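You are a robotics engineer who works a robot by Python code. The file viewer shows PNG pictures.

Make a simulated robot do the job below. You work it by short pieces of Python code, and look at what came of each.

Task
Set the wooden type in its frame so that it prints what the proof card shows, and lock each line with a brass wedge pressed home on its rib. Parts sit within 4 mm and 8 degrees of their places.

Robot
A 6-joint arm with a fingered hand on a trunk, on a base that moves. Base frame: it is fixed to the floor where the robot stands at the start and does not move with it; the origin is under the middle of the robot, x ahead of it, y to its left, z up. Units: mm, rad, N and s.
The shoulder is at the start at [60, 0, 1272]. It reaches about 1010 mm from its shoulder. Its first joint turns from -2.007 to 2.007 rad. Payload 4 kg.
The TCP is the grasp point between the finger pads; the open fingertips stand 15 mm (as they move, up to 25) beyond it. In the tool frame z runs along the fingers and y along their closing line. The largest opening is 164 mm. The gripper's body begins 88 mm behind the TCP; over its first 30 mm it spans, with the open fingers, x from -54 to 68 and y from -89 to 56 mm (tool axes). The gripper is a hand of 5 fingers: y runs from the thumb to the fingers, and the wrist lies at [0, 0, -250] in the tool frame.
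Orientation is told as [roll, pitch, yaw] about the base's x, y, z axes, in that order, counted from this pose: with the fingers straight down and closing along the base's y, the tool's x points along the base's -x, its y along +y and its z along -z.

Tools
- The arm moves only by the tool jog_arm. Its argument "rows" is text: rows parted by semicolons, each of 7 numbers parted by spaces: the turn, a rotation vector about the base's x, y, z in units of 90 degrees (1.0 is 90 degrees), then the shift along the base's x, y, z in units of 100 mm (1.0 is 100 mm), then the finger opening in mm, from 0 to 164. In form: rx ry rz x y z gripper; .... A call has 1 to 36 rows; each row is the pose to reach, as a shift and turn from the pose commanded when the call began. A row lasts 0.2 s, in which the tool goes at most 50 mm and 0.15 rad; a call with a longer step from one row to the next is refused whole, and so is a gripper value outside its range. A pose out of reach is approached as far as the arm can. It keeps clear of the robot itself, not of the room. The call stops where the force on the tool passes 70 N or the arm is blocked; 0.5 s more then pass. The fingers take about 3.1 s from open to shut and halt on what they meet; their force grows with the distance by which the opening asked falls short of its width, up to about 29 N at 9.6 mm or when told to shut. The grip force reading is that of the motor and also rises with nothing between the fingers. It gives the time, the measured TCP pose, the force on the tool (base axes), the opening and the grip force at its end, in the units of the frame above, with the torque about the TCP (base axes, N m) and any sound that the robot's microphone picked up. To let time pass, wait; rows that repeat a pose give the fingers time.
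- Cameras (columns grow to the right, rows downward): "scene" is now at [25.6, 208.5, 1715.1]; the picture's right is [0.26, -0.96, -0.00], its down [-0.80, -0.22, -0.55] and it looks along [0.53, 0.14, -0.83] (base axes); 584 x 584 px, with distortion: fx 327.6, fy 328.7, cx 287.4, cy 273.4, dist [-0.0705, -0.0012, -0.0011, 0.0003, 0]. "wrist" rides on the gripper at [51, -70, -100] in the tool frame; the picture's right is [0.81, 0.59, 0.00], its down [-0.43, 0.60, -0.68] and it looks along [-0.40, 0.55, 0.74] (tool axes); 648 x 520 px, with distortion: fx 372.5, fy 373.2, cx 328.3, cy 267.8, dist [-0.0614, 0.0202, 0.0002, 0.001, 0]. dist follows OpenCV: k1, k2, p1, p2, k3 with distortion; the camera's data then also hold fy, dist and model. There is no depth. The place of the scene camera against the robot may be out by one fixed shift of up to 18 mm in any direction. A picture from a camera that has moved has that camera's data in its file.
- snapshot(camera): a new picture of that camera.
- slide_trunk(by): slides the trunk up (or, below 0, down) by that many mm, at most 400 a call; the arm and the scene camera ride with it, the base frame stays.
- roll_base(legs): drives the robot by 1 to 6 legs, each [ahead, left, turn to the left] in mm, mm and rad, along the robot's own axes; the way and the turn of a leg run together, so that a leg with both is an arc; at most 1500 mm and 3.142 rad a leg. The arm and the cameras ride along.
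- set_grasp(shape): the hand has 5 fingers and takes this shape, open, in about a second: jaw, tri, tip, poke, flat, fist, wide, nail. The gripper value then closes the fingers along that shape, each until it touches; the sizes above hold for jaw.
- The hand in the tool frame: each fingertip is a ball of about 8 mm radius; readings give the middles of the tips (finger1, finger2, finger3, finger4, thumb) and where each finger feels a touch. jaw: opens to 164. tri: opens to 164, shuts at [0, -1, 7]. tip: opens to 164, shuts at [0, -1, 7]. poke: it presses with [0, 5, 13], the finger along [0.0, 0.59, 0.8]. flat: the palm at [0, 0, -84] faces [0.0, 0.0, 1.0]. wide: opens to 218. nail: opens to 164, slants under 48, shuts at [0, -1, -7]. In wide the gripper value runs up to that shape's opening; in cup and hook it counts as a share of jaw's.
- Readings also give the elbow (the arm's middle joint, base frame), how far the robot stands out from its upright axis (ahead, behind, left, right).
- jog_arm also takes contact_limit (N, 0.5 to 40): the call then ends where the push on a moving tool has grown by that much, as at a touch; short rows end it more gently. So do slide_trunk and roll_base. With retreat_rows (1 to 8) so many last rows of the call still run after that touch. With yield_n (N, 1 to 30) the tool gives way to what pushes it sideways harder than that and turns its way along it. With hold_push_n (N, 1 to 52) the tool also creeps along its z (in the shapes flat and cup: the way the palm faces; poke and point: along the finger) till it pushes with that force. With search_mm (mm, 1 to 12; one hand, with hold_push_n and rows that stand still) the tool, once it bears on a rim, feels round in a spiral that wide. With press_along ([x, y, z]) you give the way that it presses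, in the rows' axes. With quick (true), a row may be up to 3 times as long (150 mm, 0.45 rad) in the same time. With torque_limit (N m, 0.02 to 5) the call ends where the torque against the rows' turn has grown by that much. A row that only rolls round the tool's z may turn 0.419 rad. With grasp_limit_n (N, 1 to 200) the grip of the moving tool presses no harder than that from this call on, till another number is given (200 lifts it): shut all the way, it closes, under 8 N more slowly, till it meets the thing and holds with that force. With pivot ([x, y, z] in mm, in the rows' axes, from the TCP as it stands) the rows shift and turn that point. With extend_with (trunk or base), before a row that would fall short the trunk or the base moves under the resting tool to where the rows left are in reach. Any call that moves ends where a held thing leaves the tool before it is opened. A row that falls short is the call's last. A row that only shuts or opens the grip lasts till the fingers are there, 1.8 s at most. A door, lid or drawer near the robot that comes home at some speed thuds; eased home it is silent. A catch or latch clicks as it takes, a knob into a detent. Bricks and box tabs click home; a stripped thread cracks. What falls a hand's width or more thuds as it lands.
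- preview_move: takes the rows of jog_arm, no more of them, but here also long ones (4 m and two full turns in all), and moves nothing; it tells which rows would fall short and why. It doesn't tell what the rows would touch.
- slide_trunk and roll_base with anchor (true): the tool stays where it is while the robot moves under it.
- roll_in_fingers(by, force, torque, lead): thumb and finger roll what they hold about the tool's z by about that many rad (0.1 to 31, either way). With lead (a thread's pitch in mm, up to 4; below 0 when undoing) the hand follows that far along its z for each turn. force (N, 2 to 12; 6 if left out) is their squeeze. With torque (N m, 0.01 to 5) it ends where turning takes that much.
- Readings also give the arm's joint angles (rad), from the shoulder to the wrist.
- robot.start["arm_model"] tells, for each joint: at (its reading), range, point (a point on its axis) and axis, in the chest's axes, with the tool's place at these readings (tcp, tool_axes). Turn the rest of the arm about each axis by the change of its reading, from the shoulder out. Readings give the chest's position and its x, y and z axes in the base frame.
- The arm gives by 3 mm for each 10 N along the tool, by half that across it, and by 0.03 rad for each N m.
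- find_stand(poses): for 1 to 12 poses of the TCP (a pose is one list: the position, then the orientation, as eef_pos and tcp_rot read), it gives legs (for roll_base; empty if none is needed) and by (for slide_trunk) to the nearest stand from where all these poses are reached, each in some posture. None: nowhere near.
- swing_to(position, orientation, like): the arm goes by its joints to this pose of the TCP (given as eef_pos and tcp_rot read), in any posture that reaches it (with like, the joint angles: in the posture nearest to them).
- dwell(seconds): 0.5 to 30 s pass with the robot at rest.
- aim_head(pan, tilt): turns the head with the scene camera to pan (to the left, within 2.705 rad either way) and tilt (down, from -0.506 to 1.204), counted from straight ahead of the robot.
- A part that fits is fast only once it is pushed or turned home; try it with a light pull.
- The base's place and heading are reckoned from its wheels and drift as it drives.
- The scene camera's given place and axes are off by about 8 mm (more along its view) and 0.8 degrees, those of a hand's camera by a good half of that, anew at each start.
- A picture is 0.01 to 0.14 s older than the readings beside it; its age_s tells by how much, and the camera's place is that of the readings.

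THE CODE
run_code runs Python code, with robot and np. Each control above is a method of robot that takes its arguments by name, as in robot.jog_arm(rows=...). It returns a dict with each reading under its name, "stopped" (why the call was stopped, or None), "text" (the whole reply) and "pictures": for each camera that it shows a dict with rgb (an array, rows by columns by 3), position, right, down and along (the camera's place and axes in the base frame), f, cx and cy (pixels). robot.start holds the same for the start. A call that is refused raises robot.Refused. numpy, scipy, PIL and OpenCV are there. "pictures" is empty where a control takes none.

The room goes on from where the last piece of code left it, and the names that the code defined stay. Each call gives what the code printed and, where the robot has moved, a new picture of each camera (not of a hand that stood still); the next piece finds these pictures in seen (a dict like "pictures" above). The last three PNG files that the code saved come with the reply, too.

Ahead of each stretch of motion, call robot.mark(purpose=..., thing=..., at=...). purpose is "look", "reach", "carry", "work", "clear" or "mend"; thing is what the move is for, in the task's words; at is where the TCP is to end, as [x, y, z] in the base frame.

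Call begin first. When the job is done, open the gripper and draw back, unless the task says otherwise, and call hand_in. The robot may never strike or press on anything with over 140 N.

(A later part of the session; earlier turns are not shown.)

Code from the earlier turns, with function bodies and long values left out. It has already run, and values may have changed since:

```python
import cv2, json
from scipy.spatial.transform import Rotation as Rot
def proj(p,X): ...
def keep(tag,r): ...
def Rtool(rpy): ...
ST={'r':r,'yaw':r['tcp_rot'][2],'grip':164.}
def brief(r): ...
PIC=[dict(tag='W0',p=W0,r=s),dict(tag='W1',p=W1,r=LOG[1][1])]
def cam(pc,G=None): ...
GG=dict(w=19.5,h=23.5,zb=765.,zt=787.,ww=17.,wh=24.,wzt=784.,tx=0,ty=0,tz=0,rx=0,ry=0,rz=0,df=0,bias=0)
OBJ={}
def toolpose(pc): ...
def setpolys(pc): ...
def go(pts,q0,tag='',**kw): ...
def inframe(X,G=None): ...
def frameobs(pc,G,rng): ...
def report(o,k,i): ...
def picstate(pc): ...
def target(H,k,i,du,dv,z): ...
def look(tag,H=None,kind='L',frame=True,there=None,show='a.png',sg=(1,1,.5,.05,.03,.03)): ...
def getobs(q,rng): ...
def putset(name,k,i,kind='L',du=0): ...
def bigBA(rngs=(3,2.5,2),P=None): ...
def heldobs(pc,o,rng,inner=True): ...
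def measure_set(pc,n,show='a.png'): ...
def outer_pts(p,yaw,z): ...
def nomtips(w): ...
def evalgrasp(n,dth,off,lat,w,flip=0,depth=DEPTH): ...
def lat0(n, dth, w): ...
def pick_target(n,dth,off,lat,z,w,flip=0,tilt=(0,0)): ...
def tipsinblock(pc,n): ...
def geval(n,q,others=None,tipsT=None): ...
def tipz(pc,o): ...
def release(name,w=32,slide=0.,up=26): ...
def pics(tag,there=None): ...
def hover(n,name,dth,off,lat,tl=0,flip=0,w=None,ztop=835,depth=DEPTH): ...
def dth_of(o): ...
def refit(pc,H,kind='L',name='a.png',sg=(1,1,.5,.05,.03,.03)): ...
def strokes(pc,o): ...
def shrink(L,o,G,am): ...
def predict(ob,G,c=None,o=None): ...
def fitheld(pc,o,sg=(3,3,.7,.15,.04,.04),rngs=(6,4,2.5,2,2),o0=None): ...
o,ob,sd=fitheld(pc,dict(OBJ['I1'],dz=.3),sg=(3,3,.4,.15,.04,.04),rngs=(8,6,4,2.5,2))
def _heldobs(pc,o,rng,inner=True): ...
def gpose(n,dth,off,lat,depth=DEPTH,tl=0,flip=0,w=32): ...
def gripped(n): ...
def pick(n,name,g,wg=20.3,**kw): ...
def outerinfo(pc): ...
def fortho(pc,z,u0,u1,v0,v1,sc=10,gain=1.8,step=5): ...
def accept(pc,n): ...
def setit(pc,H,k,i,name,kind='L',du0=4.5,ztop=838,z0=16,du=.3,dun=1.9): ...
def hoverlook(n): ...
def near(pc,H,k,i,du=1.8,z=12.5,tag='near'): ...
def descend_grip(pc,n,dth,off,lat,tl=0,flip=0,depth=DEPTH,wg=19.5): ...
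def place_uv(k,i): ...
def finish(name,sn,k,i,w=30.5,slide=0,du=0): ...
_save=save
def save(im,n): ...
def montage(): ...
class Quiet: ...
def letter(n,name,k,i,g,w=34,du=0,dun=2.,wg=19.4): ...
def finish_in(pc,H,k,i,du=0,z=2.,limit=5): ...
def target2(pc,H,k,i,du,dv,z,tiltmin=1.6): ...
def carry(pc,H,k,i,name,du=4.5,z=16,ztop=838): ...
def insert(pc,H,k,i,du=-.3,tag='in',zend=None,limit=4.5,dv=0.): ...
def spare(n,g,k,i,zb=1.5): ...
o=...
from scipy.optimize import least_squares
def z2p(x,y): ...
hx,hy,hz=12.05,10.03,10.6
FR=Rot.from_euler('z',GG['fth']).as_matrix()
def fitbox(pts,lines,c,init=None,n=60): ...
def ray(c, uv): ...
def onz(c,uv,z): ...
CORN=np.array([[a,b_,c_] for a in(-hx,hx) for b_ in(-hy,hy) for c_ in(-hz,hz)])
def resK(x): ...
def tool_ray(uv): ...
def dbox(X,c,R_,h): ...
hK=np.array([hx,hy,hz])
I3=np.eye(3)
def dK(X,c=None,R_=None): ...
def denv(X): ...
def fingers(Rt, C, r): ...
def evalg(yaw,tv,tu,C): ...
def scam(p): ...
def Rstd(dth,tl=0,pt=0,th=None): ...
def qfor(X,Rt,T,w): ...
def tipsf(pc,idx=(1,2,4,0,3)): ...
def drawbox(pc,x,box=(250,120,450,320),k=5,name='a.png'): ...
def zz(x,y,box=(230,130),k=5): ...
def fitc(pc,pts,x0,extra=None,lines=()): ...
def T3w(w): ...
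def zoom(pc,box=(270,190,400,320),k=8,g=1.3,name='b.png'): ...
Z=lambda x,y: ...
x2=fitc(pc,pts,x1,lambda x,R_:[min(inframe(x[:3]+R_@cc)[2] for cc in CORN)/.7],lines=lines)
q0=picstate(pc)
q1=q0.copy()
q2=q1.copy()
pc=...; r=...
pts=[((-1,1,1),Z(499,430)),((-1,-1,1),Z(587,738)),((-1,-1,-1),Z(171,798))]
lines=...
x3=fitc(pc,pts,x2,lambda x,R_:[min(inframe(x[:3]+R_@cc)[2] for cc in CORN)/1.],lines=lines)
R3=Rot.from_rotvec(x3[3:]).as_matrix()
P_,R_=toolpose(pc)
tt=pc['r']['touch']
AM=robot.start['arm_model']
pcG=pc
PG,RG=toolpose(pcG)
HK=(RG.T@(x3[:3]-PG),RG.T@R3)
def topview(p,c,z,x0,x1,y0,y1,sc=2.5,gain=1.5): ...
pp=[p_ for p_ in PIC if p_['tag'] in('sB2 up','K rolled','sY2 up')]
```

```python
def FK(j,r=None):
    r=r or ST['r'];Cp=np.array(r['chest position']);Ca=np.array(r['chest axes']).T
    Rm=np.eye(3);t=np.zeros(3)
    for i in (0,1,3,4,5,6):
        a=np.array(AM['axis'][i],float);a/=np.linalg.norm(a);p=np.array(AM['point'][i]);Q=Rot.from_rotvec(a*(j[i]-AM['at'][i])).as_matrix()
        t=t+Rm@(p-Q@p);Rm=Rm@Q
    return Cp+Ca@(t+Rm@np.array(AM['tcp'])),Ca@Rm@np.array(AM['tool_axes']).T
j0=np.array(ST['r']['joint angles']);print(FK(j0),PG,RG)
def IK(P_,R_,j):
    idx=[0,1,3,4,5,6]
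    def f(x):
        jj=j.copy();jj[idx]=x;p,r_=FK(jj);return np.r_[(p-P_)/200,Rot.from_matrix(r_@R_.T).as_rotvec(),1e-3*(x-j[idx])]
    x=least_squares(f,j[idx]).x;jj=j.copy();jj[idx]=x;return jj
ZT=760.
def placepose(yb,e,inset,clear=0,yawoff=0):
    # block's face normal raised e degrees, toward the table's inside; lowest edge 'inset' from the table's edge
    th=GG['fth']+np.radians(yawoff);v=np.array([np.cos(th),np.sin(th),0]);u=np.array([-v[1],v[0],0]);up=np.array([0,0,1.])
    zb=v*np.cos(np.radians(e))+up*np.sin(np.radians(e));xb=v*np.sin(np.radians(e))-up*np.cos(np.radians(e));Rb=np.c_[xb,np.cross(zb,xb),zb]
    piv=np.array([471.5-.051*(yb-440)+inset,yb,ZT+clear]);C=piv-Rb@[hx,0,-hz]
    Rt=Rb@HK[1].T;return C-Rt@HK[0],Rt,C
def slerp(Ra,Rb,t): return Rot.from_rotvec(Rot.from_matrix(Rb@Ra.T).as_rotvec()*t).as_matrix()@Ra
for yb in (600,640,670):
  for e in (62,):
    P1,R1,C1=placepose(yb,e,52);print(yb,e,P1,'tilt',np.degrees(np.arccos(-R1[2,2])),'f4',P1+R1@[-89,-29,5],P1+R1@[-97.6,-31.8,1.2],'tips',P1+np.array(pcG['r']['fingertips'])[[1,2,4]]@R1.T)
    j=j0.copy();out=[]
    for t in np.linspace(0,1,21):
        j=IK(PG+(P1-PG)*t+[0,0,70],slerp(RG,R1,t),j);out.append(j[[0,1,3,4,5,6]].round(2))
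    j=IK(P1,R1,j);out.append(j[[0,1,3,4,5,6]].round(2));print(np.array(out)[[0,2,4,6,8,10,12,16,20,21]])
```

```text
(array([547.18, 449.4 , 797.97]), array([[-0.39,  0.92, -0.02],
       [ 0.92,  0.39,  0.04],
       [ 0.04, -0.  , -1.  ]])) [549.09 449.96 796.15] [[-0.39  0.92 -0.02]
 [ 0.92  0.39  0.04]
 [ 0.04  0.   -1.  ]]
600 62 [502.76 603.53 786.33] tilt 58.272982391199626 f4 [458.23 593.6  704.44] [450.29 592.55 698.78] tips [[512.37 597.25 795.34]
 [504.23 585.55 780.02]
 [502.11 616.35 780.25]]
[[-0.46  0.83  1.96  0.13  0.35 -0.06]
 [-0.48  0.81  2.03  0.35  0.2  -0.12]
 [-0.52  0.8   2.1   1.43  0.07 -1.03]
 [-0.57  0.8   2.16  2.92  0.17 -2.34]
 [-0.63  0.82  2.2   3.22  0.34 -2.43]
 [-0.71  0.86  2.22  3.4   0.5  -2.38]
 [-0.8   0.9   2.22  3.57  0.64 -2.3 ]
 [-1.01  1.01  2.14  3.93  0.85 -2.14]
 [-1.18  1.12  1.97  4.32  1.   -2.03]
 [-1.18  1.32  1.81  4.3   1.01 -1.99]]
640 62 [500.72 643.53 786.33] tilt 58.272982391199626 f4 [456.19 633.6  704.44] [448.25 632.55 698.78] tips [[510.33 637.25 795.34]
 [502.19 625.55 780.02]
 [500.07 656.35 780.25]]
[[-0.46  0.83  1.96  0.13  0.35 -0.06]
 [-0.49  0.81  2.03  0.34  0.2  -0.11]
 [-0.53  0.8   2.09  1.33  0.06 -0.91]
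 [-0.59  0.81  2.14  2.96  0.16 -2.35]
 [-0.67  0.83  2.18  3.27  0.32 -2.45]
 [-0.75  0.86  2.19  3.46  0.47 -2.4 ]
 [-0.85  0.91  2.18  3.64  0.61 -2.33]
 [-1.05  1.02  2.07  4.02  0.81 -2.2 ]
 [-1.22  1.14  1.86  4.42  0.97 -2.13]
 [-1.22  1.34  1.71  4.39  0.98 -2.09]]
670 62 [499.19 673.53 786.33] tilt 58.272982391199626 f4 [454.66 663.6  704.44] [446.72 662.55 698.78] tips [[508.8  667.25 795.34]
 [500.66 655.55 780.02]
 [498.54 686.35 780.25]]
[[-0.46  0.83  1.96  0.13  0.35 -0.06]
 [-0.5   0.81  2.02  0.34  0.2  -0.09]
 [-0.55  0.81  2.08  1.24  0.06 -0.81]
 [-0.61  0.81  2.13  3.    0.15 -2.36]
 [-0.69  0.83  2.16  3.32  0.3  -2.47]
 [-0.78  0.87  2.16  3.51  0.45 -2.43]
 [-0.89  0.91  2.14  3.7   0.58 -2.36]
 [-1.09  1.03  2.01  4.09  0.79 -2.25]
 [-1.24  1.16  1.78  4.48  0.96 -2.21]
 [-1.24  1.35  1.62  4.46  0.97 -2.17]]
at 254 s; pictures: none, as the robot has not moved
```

```python
dP0=PG-FK(j0)[0];dR0=RG@FK(j0)[1].T
def FKc(j): p,r_=FK(j);return p+dP0,dR0@r_
def IKc(P_,R_,j): return IK(P_-dP0,dR0.T@R_,j)
def armfor(P_,wr,j):
    def f(x):
        jj=j.copy();jj[[0,1,3]]=x;jj[4:]=wr;return FKc(jj)[0]-P_
    jj=j.copy();jj[[0,1,3]]=least_squares(f,j[[0,1,3]]).x;jj[4:]=wr;return jj
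def rowsPR(poses,P0,R0):
    out=[]
    for P_,R_,w in poses:
        out.append(' '.join('%.5f'%x for x in np.r_[Rot.from_matrix(R_@R0.T).as_rotvec()/(np.pi/2),(P_-P0)/100])+' %.1f'%w)
    return '; '.join(out)
def steps(poses,P0,R0):
    a=[(P0,R0,0)]+list(poses);return max(np.linalg.norm(a[i+1][0]-a[i][0]) for i in range(len(poses))),max(np.linalg.norm(Rot.from_matrix(a[i+1][1]@a[i][1].T).as_rotvec()) for i in range(len(poses)))
def dworld(X):
    f=np.array([inframe(x) for x in X])[:,[1,0,2]]
    B=[(np.array([74,150,ZT-GG['zs']-15]),np.array([200,420,15])),(np.array([0,81,0]),np.array([78,100,9.65])),(np.array([0,70,11]),np.array([57,71,11.7]))]
    return np.min([dbox(f,c_,I3,h_)[0] for c_,h_ in B],axis=0)
def handpts(P_,R_):
    T=[[89,-29,5],[-89,-29,5],[112,-36,-10],[-112,-36,-10],[100,-32,-4],[-100,-32,-4],[-90,-29,-25],[90,-29,-25],[-70,-23,-60],[51,-70,-100]]
    return P_+np.array(T)@R_.T
def bez(Ps,t):
    Ps=[np.array(p,float) for p in Ps]
    while len(Ps)>1: Ps=[a+(b-a)*t for a,b in zip(Ps[:-1],Ps[1:])]
    return Ps[0]
P1,R1,C1=placepose(640,62,52)
PA=P1+[-14,0,26];jA=IKc(PA,R1,np.array([-1.22,1.2,0,1.8,1.25,-.98,1.05]));print(jA)
PS=PG+[0,0,30];jS=IKc(PS,RG,j0.copy())
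poses=[(PG+[0,0,4],RG,19.3),(PG+[0,0,14],RG,19.3),(PS,RG,19.3)];j=jS.copy();N=19
for i in range(1,N+1):
    t=i/N;s=t*t*(3-2*t)*.5+.5*t;s4=np.clip((s-.12)/.88,0,1)
    wr=jS[4:]+(jA[4:]-jS[4:])*np.array([s4,s,s4*.5+s*.5])
    j=armfor(bez([PS,PS+[0,0,50],PA+[-5,-30,75],PA],s),wr,j);p,r_=FKc(j);poses.append((p,r_,19.3))
    print(j[[0,1,3,4,5,6]],p,'clear %.0f'%(dworld(handpts(p,r_)).min()-9))
print(steps(poses,PG,RG));rowsK=rowsPR(poses,PG,RG);print(robot.preview_move(rows=rowsK)['text'])
```

```text
[-1.25  1.26  0.    1.79  1.28 -0.99  1.05]
[-0.47  0.91  1.95  0.15  0.26 -0.07] [548.91 450.41 830.59] clear 19
[-0.47  0.89  1.98  0.15  0.21 -0.04] [548.2  452.14 835.81] clear 23
[-0.49  0.86  2.02  0.15  0.15 -0.02] [546.73 455.74 841.47] clear 28
[-0.5   0.84  2.06  0.2   0.09  0.04] [544.36 461.63 847.24] clear 31
[-0.53  0.82  2.1   0.27  0.02  0.1 ] [540.98 470.07 852.75] clear 35
[-0.57  0.81  2.13  0.35 -0.06  0.17] [536.63 481.09 857.68] clear 42
[-0.62  0.8   2.16  0.43 -0.14  0.25] [531.41 494.5  861.71] clear 50
[-0.68  0.8   2.18  0.51 -0.22  0.33] [525.52 509.91 864.55] clear 53
[-0.75  0.81  2.19  0.6  -0.3   0.41] [519.23 526.75 865.98] clear 56
[-0.82  0.83  2.18  0.68 -0.39  0.49] [512.84 544.34 865.84] clear 56
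[-0.89  0.86  2.17  0.77 -0.47  0.57] [506.68 561.95 864.07] clear 50
[-0.96  0.89  2.14  0.85 -0.55  0.64] [501.04 578.86 860.66] clear 43
[-1.03  0.94  2.11  0.93 -0.63  0.72] [496.18 594.42 855.73] clear 35
[-1.09  0.99  2.06  1.   -0.71  0.79] [492.28 608.11 849.49] clear 28
[-1.14  1.05  2.01  1.08 -0.78  0.86] [489.41 619.61 842.25] clear 22
[-1.18  1.11  1.95  1.14 -0.84  0.92] [487.58 628.77 834.42] clear 18
[-1.21  1.16  1.89  1.2  -0.9   0.97] [486.66 635.64 826.46] clear 16
[-1.24  1.21  1.84  1.25 -0.95  1.02] [486.46 640.44 818.91] clear 13
[-1.25  1.26  1.79  1.28 -0.99  1.05] [486.72 643.53 812.33] clear 10
(np.float64(18.741301764954287), np.float64(0.12266363020239762))
every row is in reach
fingertips at the last pose, as now bent (base frame): [[527.0, 707.0, 869.0], [496.0, 637.0, 821.0], [490.0, 626.0, 806.0], [434.0, 633.0, 724.0], [486.0, 657.0, 806.0]]
at 254 s; pictures: scene, wrist
```

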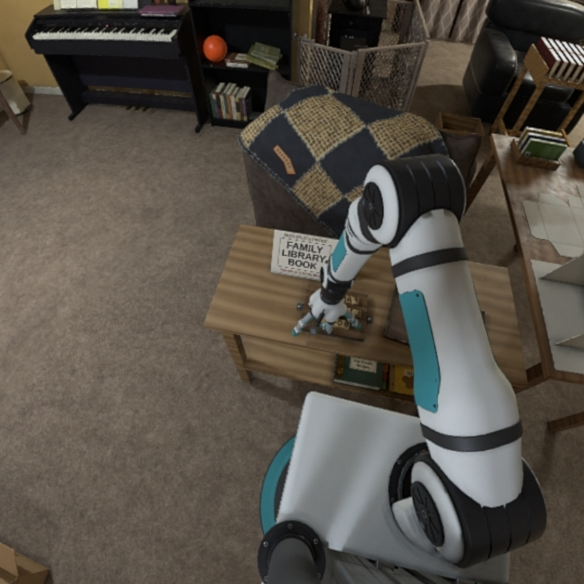

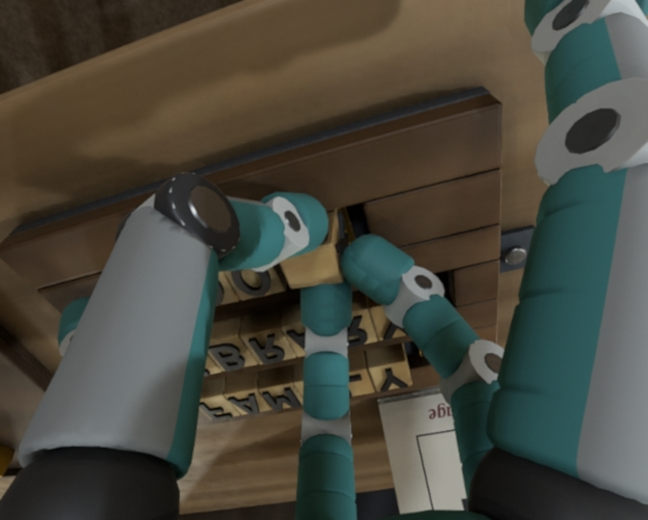

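```python
robot.mark(purpose='mend',thing='type K',at=[round(x) for x in P1])
with Quiet():
    r=robot.jog_arm(rows=rowsPR(poses[:3],PG,RG));ST['r']=r;keep('K lift',r);brief(r)
    pc,obs=look('K lifted')
P_,R_=toolpose(pc);x4=np.r_[P_+R_@HK[0],Rot.from_matrix(R_@HK[1]).as_rotvec()]
print(r['fingertips']);drawbox(pc,x4,box=(270,190,400,320),k=8)
```

```text
t 254.6 pos [549.0, 449.5, 826.7] rot [0.0, 0.042, -1.172] F [-0.1, -0.1, 0.5] w 24.9 gf 12.6 stop None
    touch: [-, [1.6, 9.1, 2.8], [-9.6, 9.9, 4.5], -, [-2.1, -9.6, 3.7]]
[[89.1, -29.0, 5.4], [8.1, 10.4, 2.8], [-12.1, 14.7, 4.6], [-89.6, -28.6, 5.2], [0.4, -14.0, 3.7]]
at 255 s; pictures: scene, wrist, a.png
```

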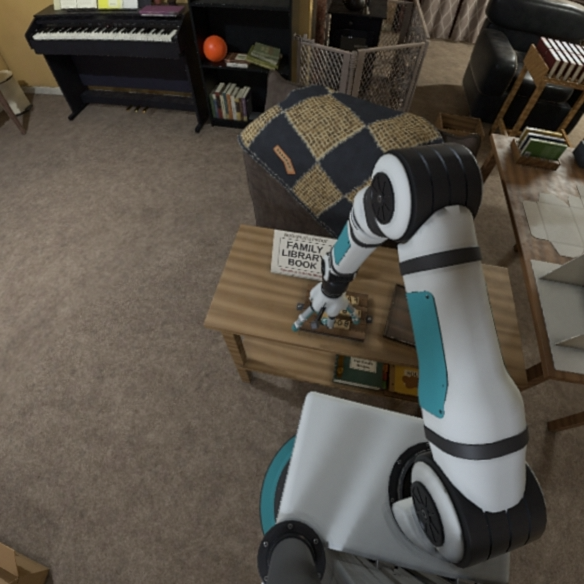

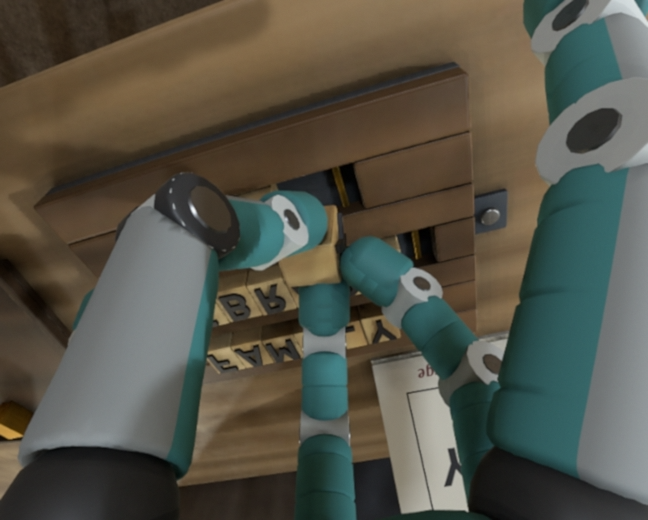

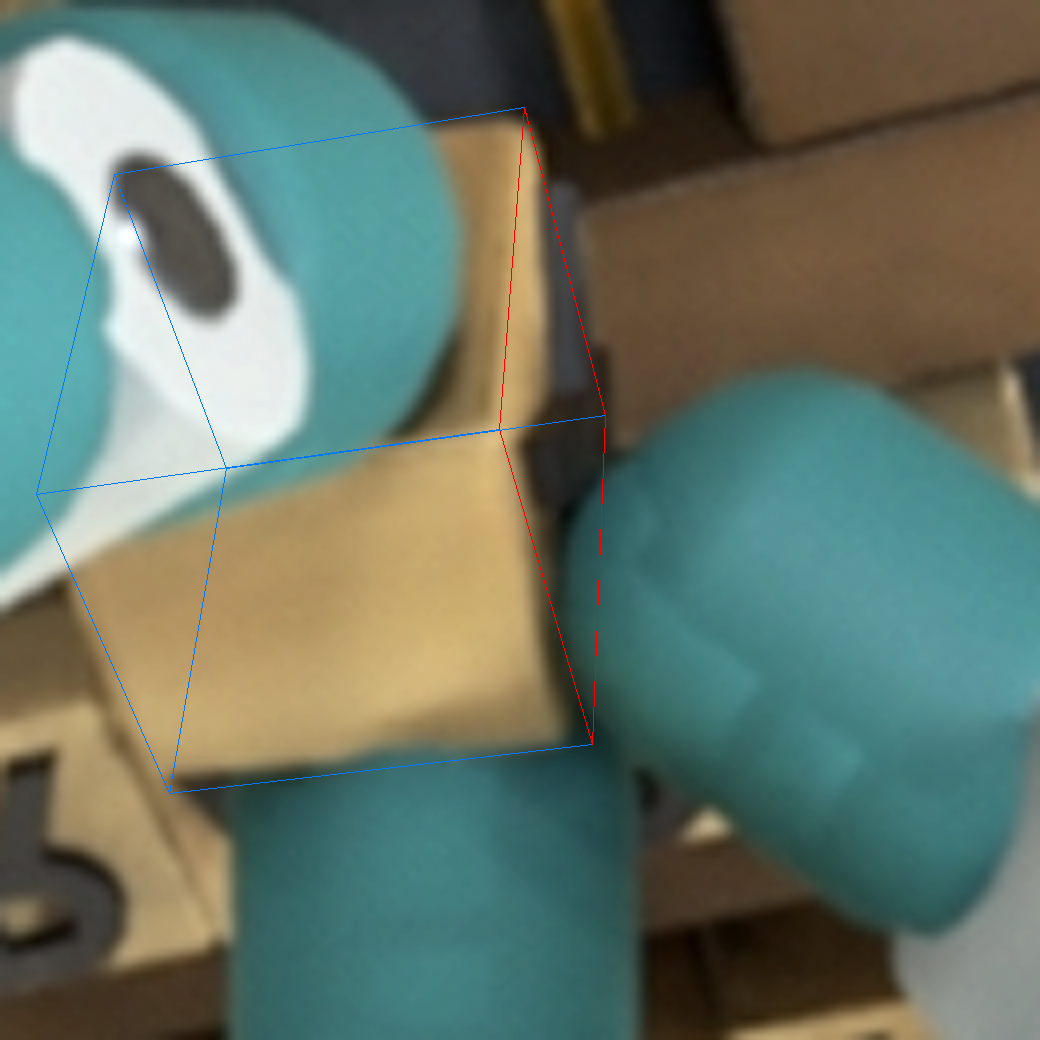

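```python
rows=rowsPR(poses[3:],PS,RG);pv=robot.preview_move(rows=rows)['text'];print(pv)
if pv.startswith('every row'):
    r=robot.jog_arm(rows=rows);ST['r']=r;keep('K leaned',r);brief(r);print(r['text'])
```

```text
every row is in reach
fingertips at the last pose, as now bent (base frame): [[527.0, 707.0, 869.0], [496.0, 637.0, 821.0], [489.0, 625.0, 805.0], [442.0, 634.0, 730.0], [487.0, 657.0, 805.0]]
t 258.9 pos [484.6, 644.0, 812.3] rot [0.577, 0.898, -2.425] F [-0.3, 0.9, 0.0] w 24.9 gf 12.4 stop None
    touch: [-, [2.8, 9.7, 4.4], [-7.2, 9.8, 3.7], -, [-1.7, -9.3, 3.6]]
    joints allow a turn about the tool's z of: [1.92, -4.014]
t: 258.9
eef_pos: [484.6, 644.0, 812.3]
tcp_rot: [0.577, 0.898, -2.425]
force: [-0.3, 0.9, 0.0]
wrist_torque: [-0.03, 0.0, 0.0]
width: 24.9
gripper_force: 12.4
shape: tip
fingertips: [[89.1, -29.0, 5.4], [8.0, 12.8, 3.7], [-9.7, 14.9, 4.6], [-88.5, -28.4, 4.8], [-0.6, -15.4, 4.4]]
touch: [-, [2.8, 9.7, 4.4], [-7.2, 9.8, 3.7], -, [-1.7, -9.3, 3.6]]
joint angles: [-1.253, 1.258, 0.0, 1.789, 1.283, -0.991, 1.058]
elbow: [246.0, 564.5, 1343.8]
joints allow a turn about the tool's z of: [1.92, -4.014]
trunk travel left (down, up): [-800.0, 190.0]
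robot x, y, heading: [76.4, 231.8, 0.002]
stands out: [457.0, 340.0, 524.0, 321.0]
chest position: [78.1, 236.0, 1271.6]
chest axes: [[1.0, -0.003, -0.0004], [0.003, 1.0, -0.003], [0.0004, 0.003, 1.0]]
head pan, tilt: [0.265, 0.984]
at 259 s; pictures: scene, wrist
```

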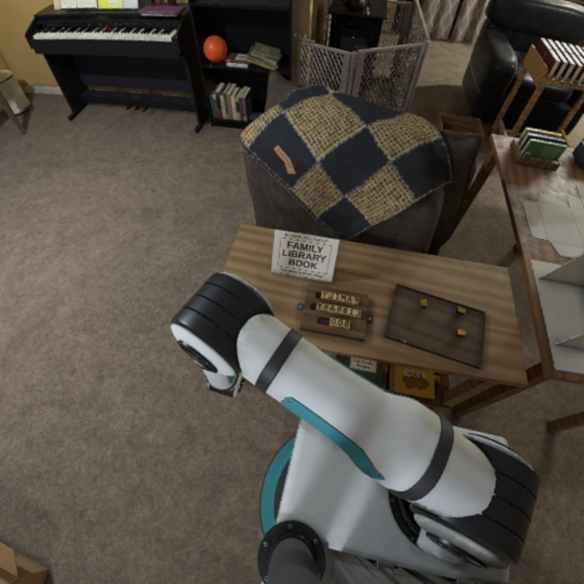

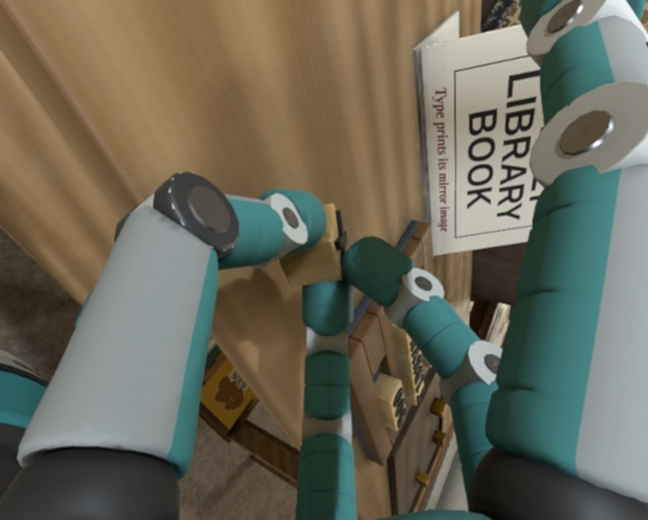

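```python
pc=pics('K leaned',[]);pc['e']=np.zeros(6);c=cam(pc);print(c['position'])
im=np.clip(cv2.resize(pc['p']['rgb'][0:470,0:400],None,fx=2.5,fy=2.5,interpolation=cv2.INTER_CUBIC)*1.4,0,255).astype(np.uint8)
for dx,z,col in ((0,760,(255,0,0)),(0,735,(0,255,0)),(0,700,(0,100,255)),(0,670,(255,255,0))):
    ys=np.arange(380,760,10.);W=np.c_[471.5-.051*(ys-440)+dx,ys,np.full(len(ys),z)];ok=((W-c['position'])@c['along'])/np.linalg.norm(W-c['position'],axis=1)>.6
    for uv in proj(c,W[ok]): cv2.circle(im,tuple(((uv+.5)*2.5).astype(int)),2,col,-1)
_save(im,'a.png')
```

```text
[407.48 726.47 882.56]
at 259 s; pictures: a.png
```

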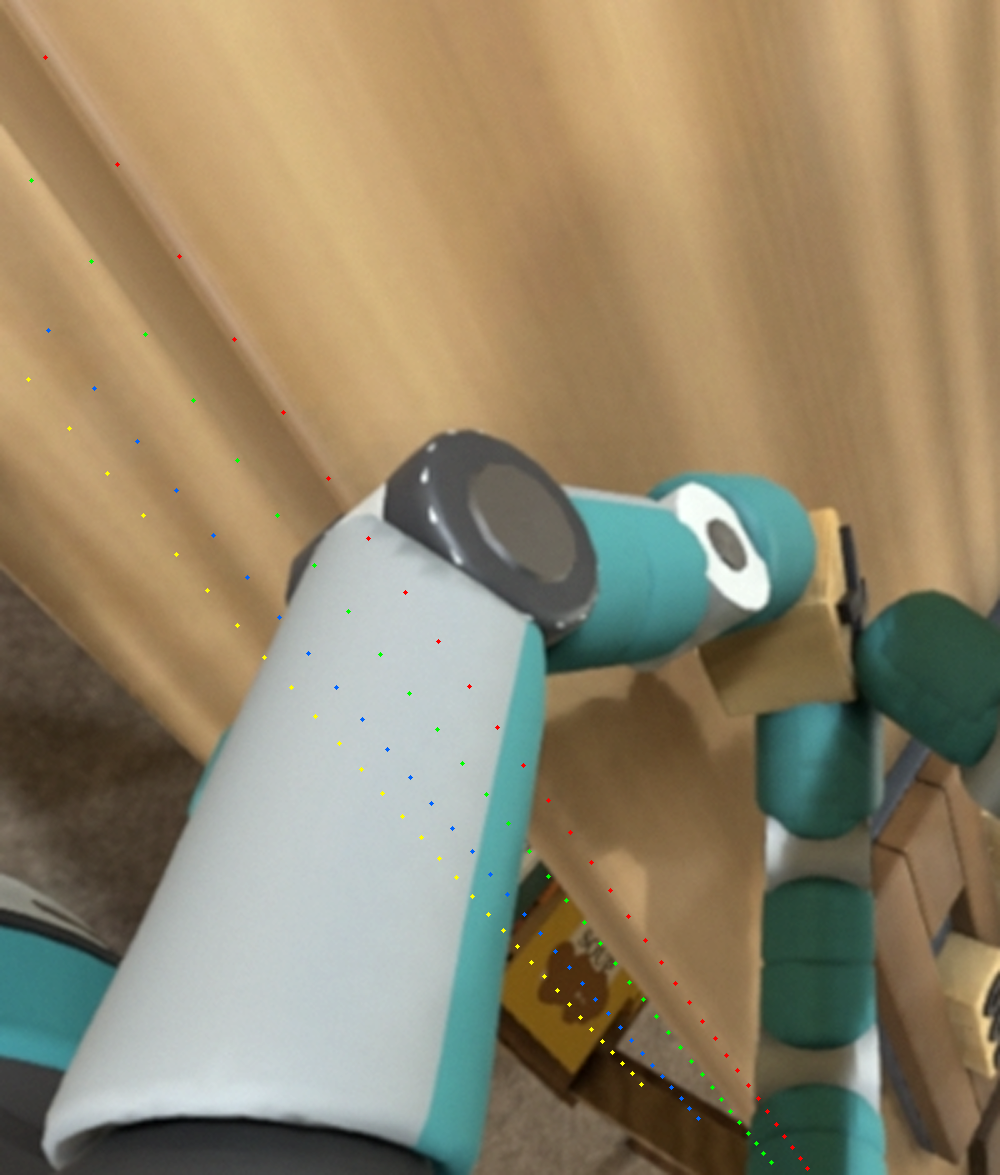

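```python
rows='; '.join('0 0 0 %.3f 0 %.3f 19.3'%(dx/100,dz/100) for dx,dz in ((7,-10),(17,-16),(24,-19),(25,-22),(25,-24.5),(25,-27),(25,-29.5),(25,-32)))
r=robot.jog_arm(rows=rows,contact_limit=2.5);ST['r']=r;keep('K touch',r);brief(r);print(r['text'])
```

```text
t 261.4 pos [511.9, 643.7, 787.4] rot [0.577, 0.898, -2.423] F [-0.2, -0.3, 1.4] w 23.8 gf 15.9 stop stopped in row 7: the force on the tool changed by as much as was asked; the commanded pose now lies on the row's line, as far along as the tool got
    touch: [-, [2.3, 8.3, 4.0], [-7.6, 8.3, 4.8], -, [-1.9, -9.9, 3.8]]
    joints allow a turn about the tool's z of: [1.92, -4.014]
    stopped in row 7: the force on the tool changed by as much as was asked; the commanded pose now lies on the row's line, as far along as the tool got
t: 261.4
eef_pos: [511.9, 643.7, 787.4]
tcp_rot: [0.577, 0.898, -2.423]
force: [-0.2, -0.3, 1.4]
wrist_torque: [0.0, -0.02, 0.01]
width: 23.8
gripper_force: 15.9
shape: tip
fingertips: [[89.1, -29.0, 5.4], [8.0, 12.8, 3.7], [-10.3, 13.7, 4.2], [-88.5, -28.4, 4.8], [0.0, -13.7, 3.8]]
touch: [-, [2.3, 8.3, 4.0], [-7.6, 8.3, 4.8], -, [-1.9, -9.9, 3.8]]
joint angles: [-1.196, 1.333, 0.0, 1.702, 1.229, -0.981, 1.045]
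elbow: [266.9, 560.6, 1317.3]
joints allow a turn about the tool's z of: [1.92, -4.014]
trunk travel left (down, up): [-800.0, 190.0]
robot x, y, heading: [76.4, 231.8, 0.002]
stands out: [483.0, 340.0, 524.0, 321.0]
chest position: [78.1, 235.8, 1271.6]
chest axes: [[1.0, -0.003, -0.0005], [0.003, 1.0, -0.0028], [0.0005, 0.0028, 1.0]]
head pan, tilt: [0.265, 0.984]
stopped in row 7: the force on the tool changed by as much as was asked; the commanded pose now lies on the row's line, as far along as the tool got
at 261 s; pictures: scene, wrist
```

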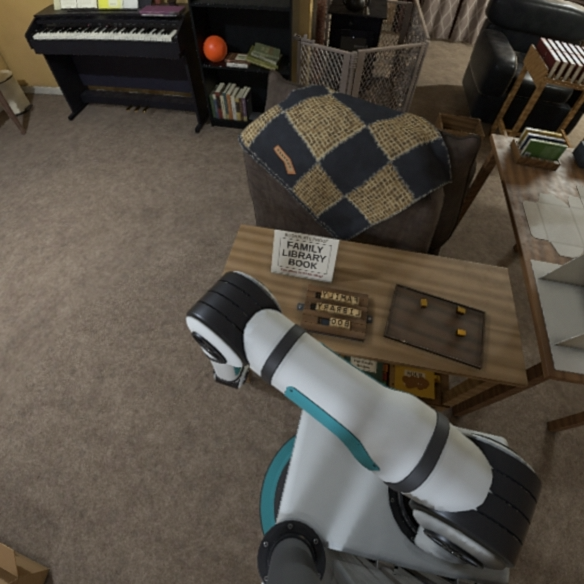

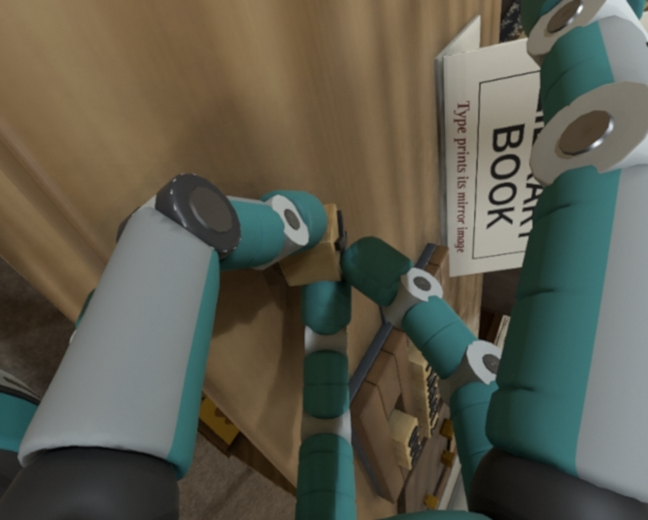

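```python
r=robot.jog_arm(rows='0 0 0 0 0 0 38; 0 0 0 0 0 0 38');ST['r']=r;ST['grip']=38;keep('K stood',r);brief(r);print(r['fingertips'])
pc=pics('K stood',[]);pc['e']=np.zeros(6);zoom(pc,(240,170,400,330),6,1.5)
```

```text
t 263.1 pos [510.9, 642.9, 786.5] rot [0.577, 0.895, -2.421] F [0.5, 0.0, 0.7] w 38.3 gf 0.1 stop None
    mean force: [-0.08, -0.19, 0.37]
    joints allow a turn about the tool's z of: [1.92, -4.014]
[[112.4, -36.5, -10.2], [15.3, 20.6, 6.1], [-15.2, 21.9, 5.5], [-109.8, -36.5, -7.3], [0.0, -27.3, 6.5]]
at 263 s; pictures: scene, wrist, b.png
```

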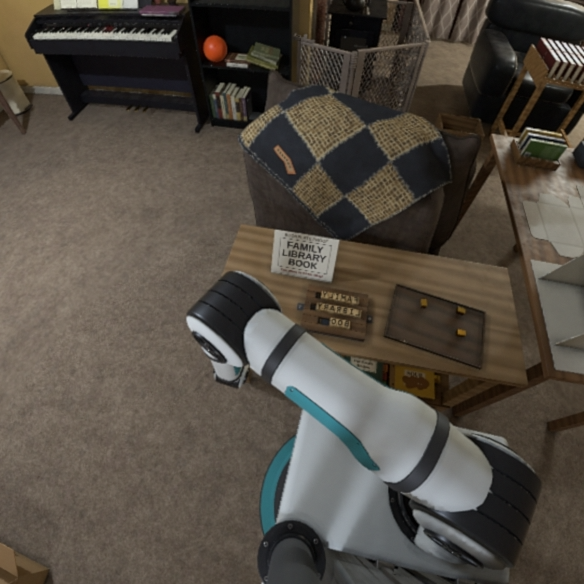

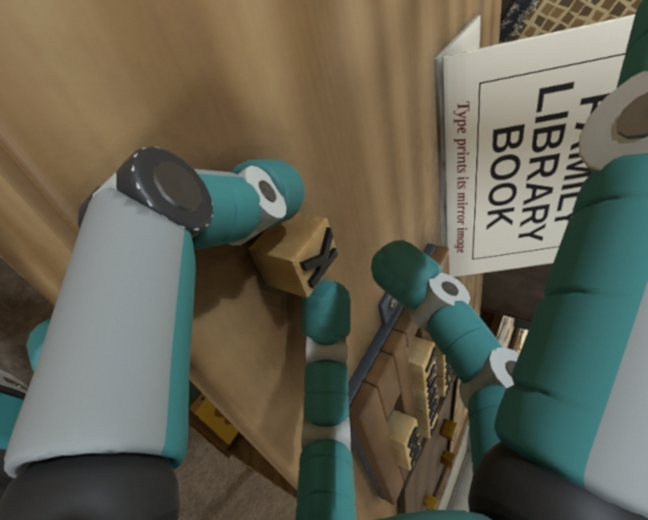

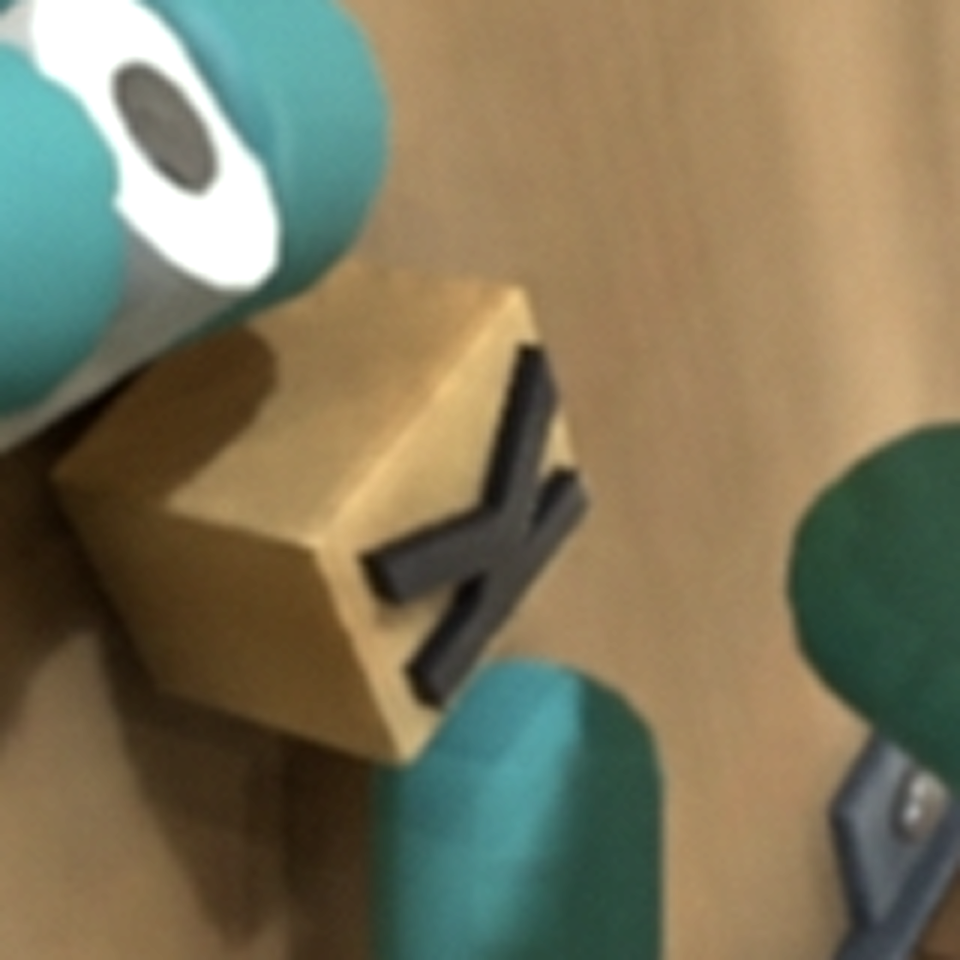

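```python
Z6=lambda x,y: zz(x,y,(240,170),6)
pts=[((-1,1,1),Z6(318,546)),((1,1,1),Z6(521,283)),((-1,-1,1),Z6(398,767)),((-1,1,-1),Z6(50,472)),((-1,-1,-1),Z6(158,690))]
x5=fitc(pc,pts,np.r_[512,640,771,0,0,.05])
x5=fitc(pc,pts,x5,lambda x,R_:[x[3]/.01,x[4]/.01,(x[2]-771.2)/1.]);print(x5)
pcS=pc;PS_,RS_=toolpose(pc);j0=np.array(ST['r']['joint angles']);dP0=PS_-FK(j0)[0];dR0=RS_@FK(j0)[1].T
ZT=x5[2]-hz;DZT=ZT-GG['zb'];print(ZT,DZT)
OBJ['K']=dict(kind='L',x=x5[0],y=x5[1],th=x5[5])
g=dict(dth=21,off=-.3,lat=2.2,tl=-2,depth=4.6-DZT,flip=0)
qg=gpose('K',**g,w=35);print(qg);Rh=Rtool(qg[3:6]);Ph=qg[:3]+[0,0,20]
jH=IKc(Ph,Rh,np.array([-.85,1.0,0,1.7,0,.3,.4]));print(jH)
PB=PS_+[-16,0,28];jB=IKc(PB,RS_,j0.copy())
poses=[(PS_+[-4,0,5],RS_,38),(PS_+[-10,0,15],RS_,38),(PB,RS_,38)];j=jB.copy();N=16
for p,r_,_ in poses: print('clear %.0f'%(dworld(p+np.array([[-110,-36,-8],[-90,-29,-25]])@r_.T).min()-9))
for i in range(1,N+1):
    t=i/N;s=t*t*(3-2*t)*.5+.5*t;sw=np.clip(s/.93,0,1)
    wr=jB[4:]+(jH[4:]-jB[4:])*np.array([np.clip(sw/.88,0,1),sw,np.clip(sw/.88,0,1)*.5+sw*.5])
    j=armfor(bez([PB,PB+[-8,0,28],Ph+[-4,0,36],Ph],s),wr,j);p,r_=FKc(j);poses.append((p,r_,35))
    tp=p+np.array(nomtips(36))[[1,2,4]]@r_.T
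    print(j[[0,1,3,4,5,6]],p,'clear %.0f'%(dworld(p+np.array([[-110,-36,-8],[110,-36,-8],[-90,-29,-25],[51,-70,-100]])@r_.T).min()-9),'K %.0f'%(dbox(tp,x5[:3],Rot.from_rotvec(x5[3:]).as_matrix(),hK)[0].min()-8))
print(steps(poses,PS_,RS_));rowsK=rowsPR(poses,PS_,RS_);print(robot.preview_move(rows=rowsK)['text'])
```

```text
res [-0.8 -0.6  0.2  1.4  2.1 -0.1 -0.7  0.3 -0.8 -0.9]
centre [302.77 -71.82  -1.4 ]
[[ 1.   -0.01  0.01]
 [ 0.01  1.   -0.01]
 [-0.01  0.01  1.  ]]
[[ -1.    -1.    -1.   292.74 -83.87 -11.99]
 [ -1.    -1.     1.   292.49 -83.66   9.2 ]
 [ -1.     1.    -1.   312.79 -84.09 -11.76]
 [ -1.     1.     1.   312.55 -83.87   9.44]
 [  1.    -1.    -1.   293.   -59.77 -12.24]
 [  1.    -1.     1.   292.75 -59.56   8.96]
 [  1.     1.    -1.   313.06 -59.99 -12.  ]
 [  1.     1.     1.   312.81 -59.77   9.2 ]]
res [-1.3 -0.8  0.7  1.1  2.2  0.3 -0.8  0.2 -0.4 -0.7  0.4  0.3 -1.1]
centre [303.18 -72.15  -0.91]
[[ 1.   -0.01  0.  ]
 [ 0.01  1.   -0.  ]
 [-0.    0.    1.  ]]
[[ -1.    -1.    -1.   293.07 -84.12 -11.52]
 [ -1.    -1.     1.   292.98 -84.06   9.68]
 [ -1.     1.    -1.   313.13 -84.33 -11.43]
 [ -1.     1.     1.   313.04 -84.27   9.77]
 [  1.    -1.    -1.   293.33 -60.02 -11.58]
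 [  1.    -1.     1.   293.24 -59.96   9.62]
 [  1.     1.    -1.   313.39 -60.23 -11.5 ]
 [  1.     1.     1.   313.29 -60.17   9.7 ]]
[514.97 638.79 770.15   0.     0.     0.06]
759.5472213139534 -8.375415264095523
[514.52 641.18 782.17  -0.01  -0.03  -1.14  35.  ]
[-0.84  1.12  0.    1.53 -0.05  0.52  0.45]
clear 14
clear 20
clear 24
[-1.21  1.21  1.83  1.2  -0.93  1.02] [495.8  643.56 818.31] clear 28 K 24
[-1.17  1.16  1.88  1.13 -0.85  0.99] [495.15 643.52 821.71] clear 33 K 27
[-1.13  1.11  1.93  1.04 -0.76  0.95] [494.83 643.44 825.16] clear 37 K 31
[-1.09  1.06  1.96  0.94 -0.66  0.91] [494.99 643.31 828.33] clear 40 K 34
[-1.03  1.01  1.99  0.83 -0.55  0.86] [495.72 643.13 830.89] clear 40 K 37
[-0.98  0.98  1.99  0.71 -0.43  0.81] [497.03 642.91 832.59] clear 40 K 38
[-0.93  0.96  1.98  0.59 -0.3   0.76] [498.84 642.65 833.25] clear 38 K 39
[-0.88  0.95  1.95  0.46 -0.18  0.7 ] [501.04 642.37 832.76] clear 35 K 39
[-0.85  0.95  1.9   0.34 -0.05  0.65] [503.46 642.09 831.11] clear 35 K 37
[-0.83  0.97  1.84  0.22  0.07  0.6 ] [505.91 641.84 828.36] clear 40 K 34
[-0.83  0.99  1.77  0.1   0.19  0.54] [508.23 641.61 824.67] clear 32 K 31
[-0.83  1.02  1.7  -0.01  0.3   0.5 ] [510.26 641.43 820.27] clear 30 K 27
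[-0.84  1.05  1.63 -0.05  0.4   0.47] [511.92 641.3  815.46] clear 32 K 23
[-0.84  1.09  1.57 -0.05  0.49  0.45] [513.16 641.22 810.58] clear 33 K 19
[-0.84  1.11  1.54 -0.05  0.52  0.45] [514.01 641.19 806.02] clear 29 K 15
[-0.84  1.12  1.53 -0.05  0.52  0.45] [514.52 641.18 802.17] clear 26 K 12
(np.float64(14.317821063276353), np.float64(0.17971228430897795))
would fall short: row 13, 14, 15, 16, 17, 18, 19 (row 13: the arm can't take that pose from this posture; short by 2.0 mm and 0.105 rad; another posture of the arm reaches the last pose; with extend_with the robot looks for a place from which the rows are in reach)
fingertips at the last pose, as now bent (base frame): [[434.0, 728.0, 808.0], [527.0, 663.0, 795.0], [541.0, 636.0, 796.0], [527.0, 527.0, 815.0], [489.0, 630.0, 795.0]]
at 263 s; pictures: scene, wrist
```

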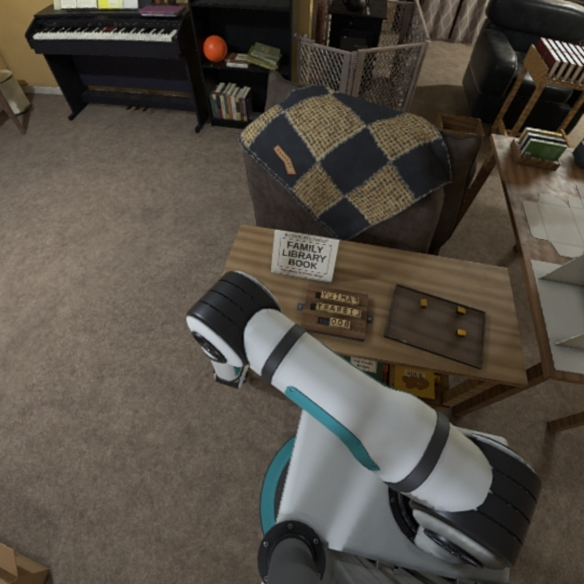

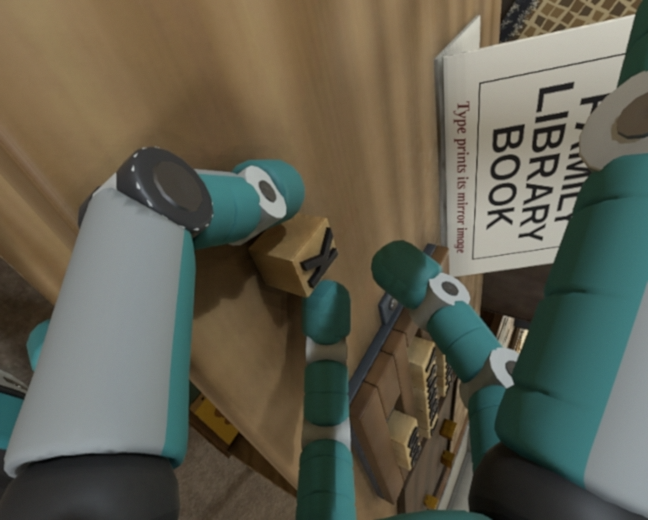

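```python
def mk(N,f4,hold):
    poses=[(PS_+[-4,0,5],RS_,38),(PS_+[-10,0,15],RS_,38),(PB,RS_,38)];j=jB.copy();cl=99
    for i in range(1,N+1):
        t=i/N;s=t*t*(3-2*t)*.35+.65*t;sw=np.clip(s/.95,0,1)
        a=np.interp(sw,[0,.55,.75,1],[0,f4,f4+hold,1])
        wr=jB[4:]+(jH[4:]-jB[4:])*np.array([a,sw,sw])
        j=armfor(bez([PB,PB+[-8,0,28],Ph+[-4,0,36],Ph],s),wr,j);p,r_=FKc(j);poses.append((p,r_,35))
        cl=min(cl,dworld(p+np.array([[-110,-36,-8],[110,-36,-8],[-90,-29,-25],[51,-70,-100]])@r_.T).min()-9)
    return poses,cl
good=None
for N,f4,hold in ((20,.8,.05),(21,.8,.05),(21,.9,.03),(22,.7,.05),(23,.95,.02),(22,.85,.0),(24,.8,.05)):
    poses,cl=mk(N,f4,hold);st=steps(poses,PS_,RS_);rowsK=rowsPR(poses,PS_,RS_);pv=robot.preview_move(rows=rowsK)['text'];print(N,f4,hold,round(cl),st,pv[:60])
    if st[1]<.147 and pv.startswith('every') and cl>12: good=rowsK;break
if good:
    robot.mark(purpose='mend',thing='type K',at=[round(x) for x in qg[:3]])
    r=robot.jog_arm(rows=good);ST['r']=r;ST['grip']=35;keep('K2 hover',r);brief(r);print(r['joint angles'])
```

```text
20 0.8 0.05 26 (np.float64(14.317821063276353), np.float64(0.1398149409281282)) would fall short: row 16, 17, 18, 19, 20, 21 (row 16: the ar
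21 0.8 0.05 26 (np.float64(14.317821063276353), np.float64(0.1298225942823849)) would fall short: row 17, 18, 19, 20, 21 (row 17: the arm ca
21 0.9 0.03 25 (np.float64(14.317821063276353), np.float64(0.14348268170788403)) every row is in reach
fingertips at the last pose, as now be
t 268.5 pos [513.3, 641.3, 802.2] rot [-0.012, -0.039, -1.145] F [0.8, -0.8, -1.0] w 34.3 gf 0.0 stop None
    joints allow a turn about the tool's z of: [2.443, -3.491]
[-0.84, 1.115, 0.0, 1.538, -0.054, 0.515, 0.459]
at 269 s; pictures: scene, wrist
```

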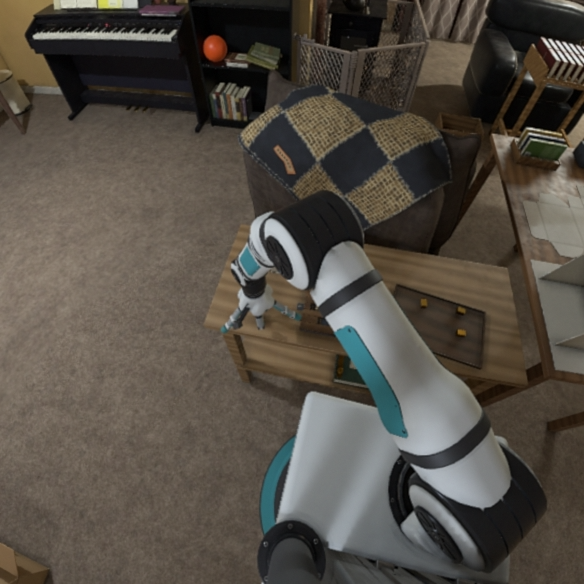

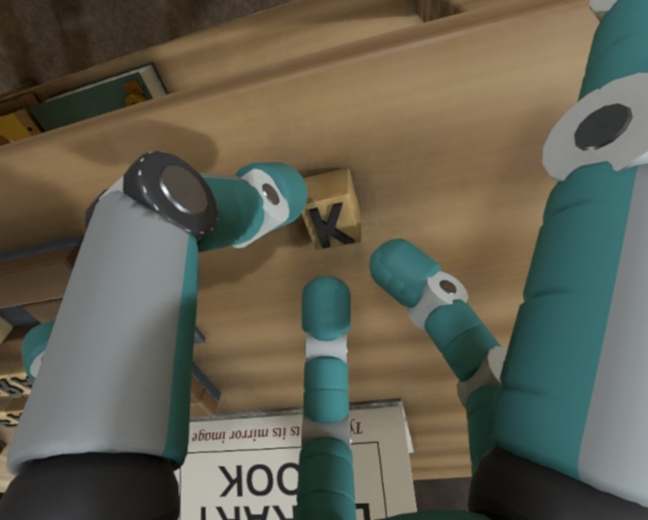

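```python
pc,obs=look('K2 hover',frame=False,there=[])
o,ob,sd=fitheld(pc,dict(OBJ['K'],dz=DZT+.7),sg=(4,4,1.0,.1,.002,.002),rngs=(10,7,4,2.5,2));print(o,sd)
x6=np.r_[o['x'],o['y'],GG['zb']+o['dz']+hz,0,0,o['th']];drawbox(pc,x6,box=(270,150,400,280),k=7)
```

```text
Traceback (most recent call last):
  File "code130", line 1, in <module>
    pc,obs=look('K2 hover',frame=False,there=[])
           ~~~~^^^^^^^^^^^^^^^^^^^^^^^^^^^^^^^^^
  File "code33", line 9, in look
    obs,sd=BA([pc],[],[],rngs=(5,3,2),quiet=True);print('e',pc['e'][:3],pc['e'][3:]*1000,'tool',toolpose(pc)[0],yawof(toolpose(pc)[1])*1000,'sd',np.array([sd[('p',id(pc),j)] for j in range(3)]))
           ~~^^^^^^^^^^^^^^^^^^^^^^^^^^^^^^^^^^^^
  File "code27", line 10, in BA
    m,n,sd=solve(obs,GG,GF+FF if gf is None else gf,list(OBJ) if of is None else of,P,hub=rng/4)
           ~~~~~^^^^^^^^^^^^^^^^^^^^^^^^^^^^^^^^^^^^^^^^^^^^^^^^^^^^^^^^^^^^^^^^^^^^^^^^^^^^^^^^
ValueError: need at least one array to concatenate
at 269 s; pictures: none, as the robot has not moved
```

```python
def look0(tag):
    pc=pics(tag,[]);pc['sg']=[.8,.8,.8,.0015,.0015,.0015];setpolys(pc);pc['frame']=False;pc['e']=np.zeros(6);pc['e0']=pc['e'].copy();return pc
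pc=look0('K2 hover')
o,ob,sd=fitheld(pc,dict(OBJ['K'],dz=DZT+.7),sg=(4,4,1.0,.1,.002,.002),rngs=(10,7,4,2.5,2));print(o,sd)
x6=np.r_[o['x'],o['y'],GG['zb']+o['dz']+hz,0,0,o['th']];drawbox(pc,x6,box=(270,150,400,280),k=7);print(toolpose(pc)[0])
```

```text
Traceback (most recent call last):
  File "code131", line 4, in <module>
    o,ob,sd=fitheld(pc,dict(OBJ['K'],dz=DZT+.7),sg=(4,4,1.0,.1,.002,.002),rngs=(10,7,4,2.5,2));print(o,sd)
            ~~~~~~~^^^^^^^^^^^^^^^^^^^^^^^^^^^^^^^^^^^^^^^^^^^^^^^^^^^^^^^^^^^^^^^^^^^^^^^^^^^
  File "code57", line 3, in fitheld
    o=dict(o);[o.setdefault(k,0.) for k in HK];x0=np.array([(o0 or o).get(k,0) for k in HK]);c=cam(pc);st=[]
               ~~~~~~~~~~~~^^^^^^
TypeError: unhashable type: 'numpy.ndarray'
at 269 s; pictures: none, as the robot has not moved
```

```python
import dis,types,re
def gl(code):
    s={i.argval for i in dis.get_instructions(code) if i.opname in('LOAD_GLOBAL','LOAD_NAME')}
    for c_ in code.co_consts:
        if isinstance(c_,types.CodeType): s|=gl(c_)
    return s
old={};newf=set()
for n_,f_ in list(globals().items()):
    if isinstance(f_,types.FunctionType) and f_.__code__.co_filename.startswith('code'):
        num=int(re.sub(r'\D','',f_.__code__.co_filename))
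        if num<86:
            for g_ in gl(f_.__code__): old.setdefault(g_,[]).append(n_)
        else: newf.add(n_)
mine=set('hx hy hz FR X pts lines b seen_ R C P T im s c a CORN xK RK I3 ENV ANG RD rs RES rng hK w Z T3 AM HK pp ZT poses N good sc rows j p big tt pv out rv d t o_ d_ nn rd sg off ang uv uvs nm q rad x y f n k i g r st cl Rp P1 R1 C1 PA PS PG RG PB Ph Rh qg'.split())|newf
for g_ in sorted(mine&set(old)): print(g_,old[g_])
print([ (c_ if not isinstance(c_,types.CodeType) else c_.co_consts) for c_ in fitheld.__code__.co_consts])
```

```text
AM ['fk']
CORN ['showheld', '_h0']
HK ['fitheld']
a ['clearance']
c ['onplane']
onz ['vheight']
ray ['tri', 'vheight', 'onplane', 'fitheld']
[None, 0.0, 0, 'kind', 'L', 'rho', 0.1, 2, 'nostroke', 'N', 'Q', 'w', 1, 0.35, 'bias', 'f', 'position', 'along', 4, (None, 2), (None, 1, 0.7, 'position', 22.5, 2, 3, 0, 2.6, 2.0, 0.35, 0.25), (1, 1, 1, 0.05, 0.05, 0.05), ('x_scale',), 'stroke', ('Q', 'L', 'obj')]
at 269 s; pictures: none, as the robot has not moved
```

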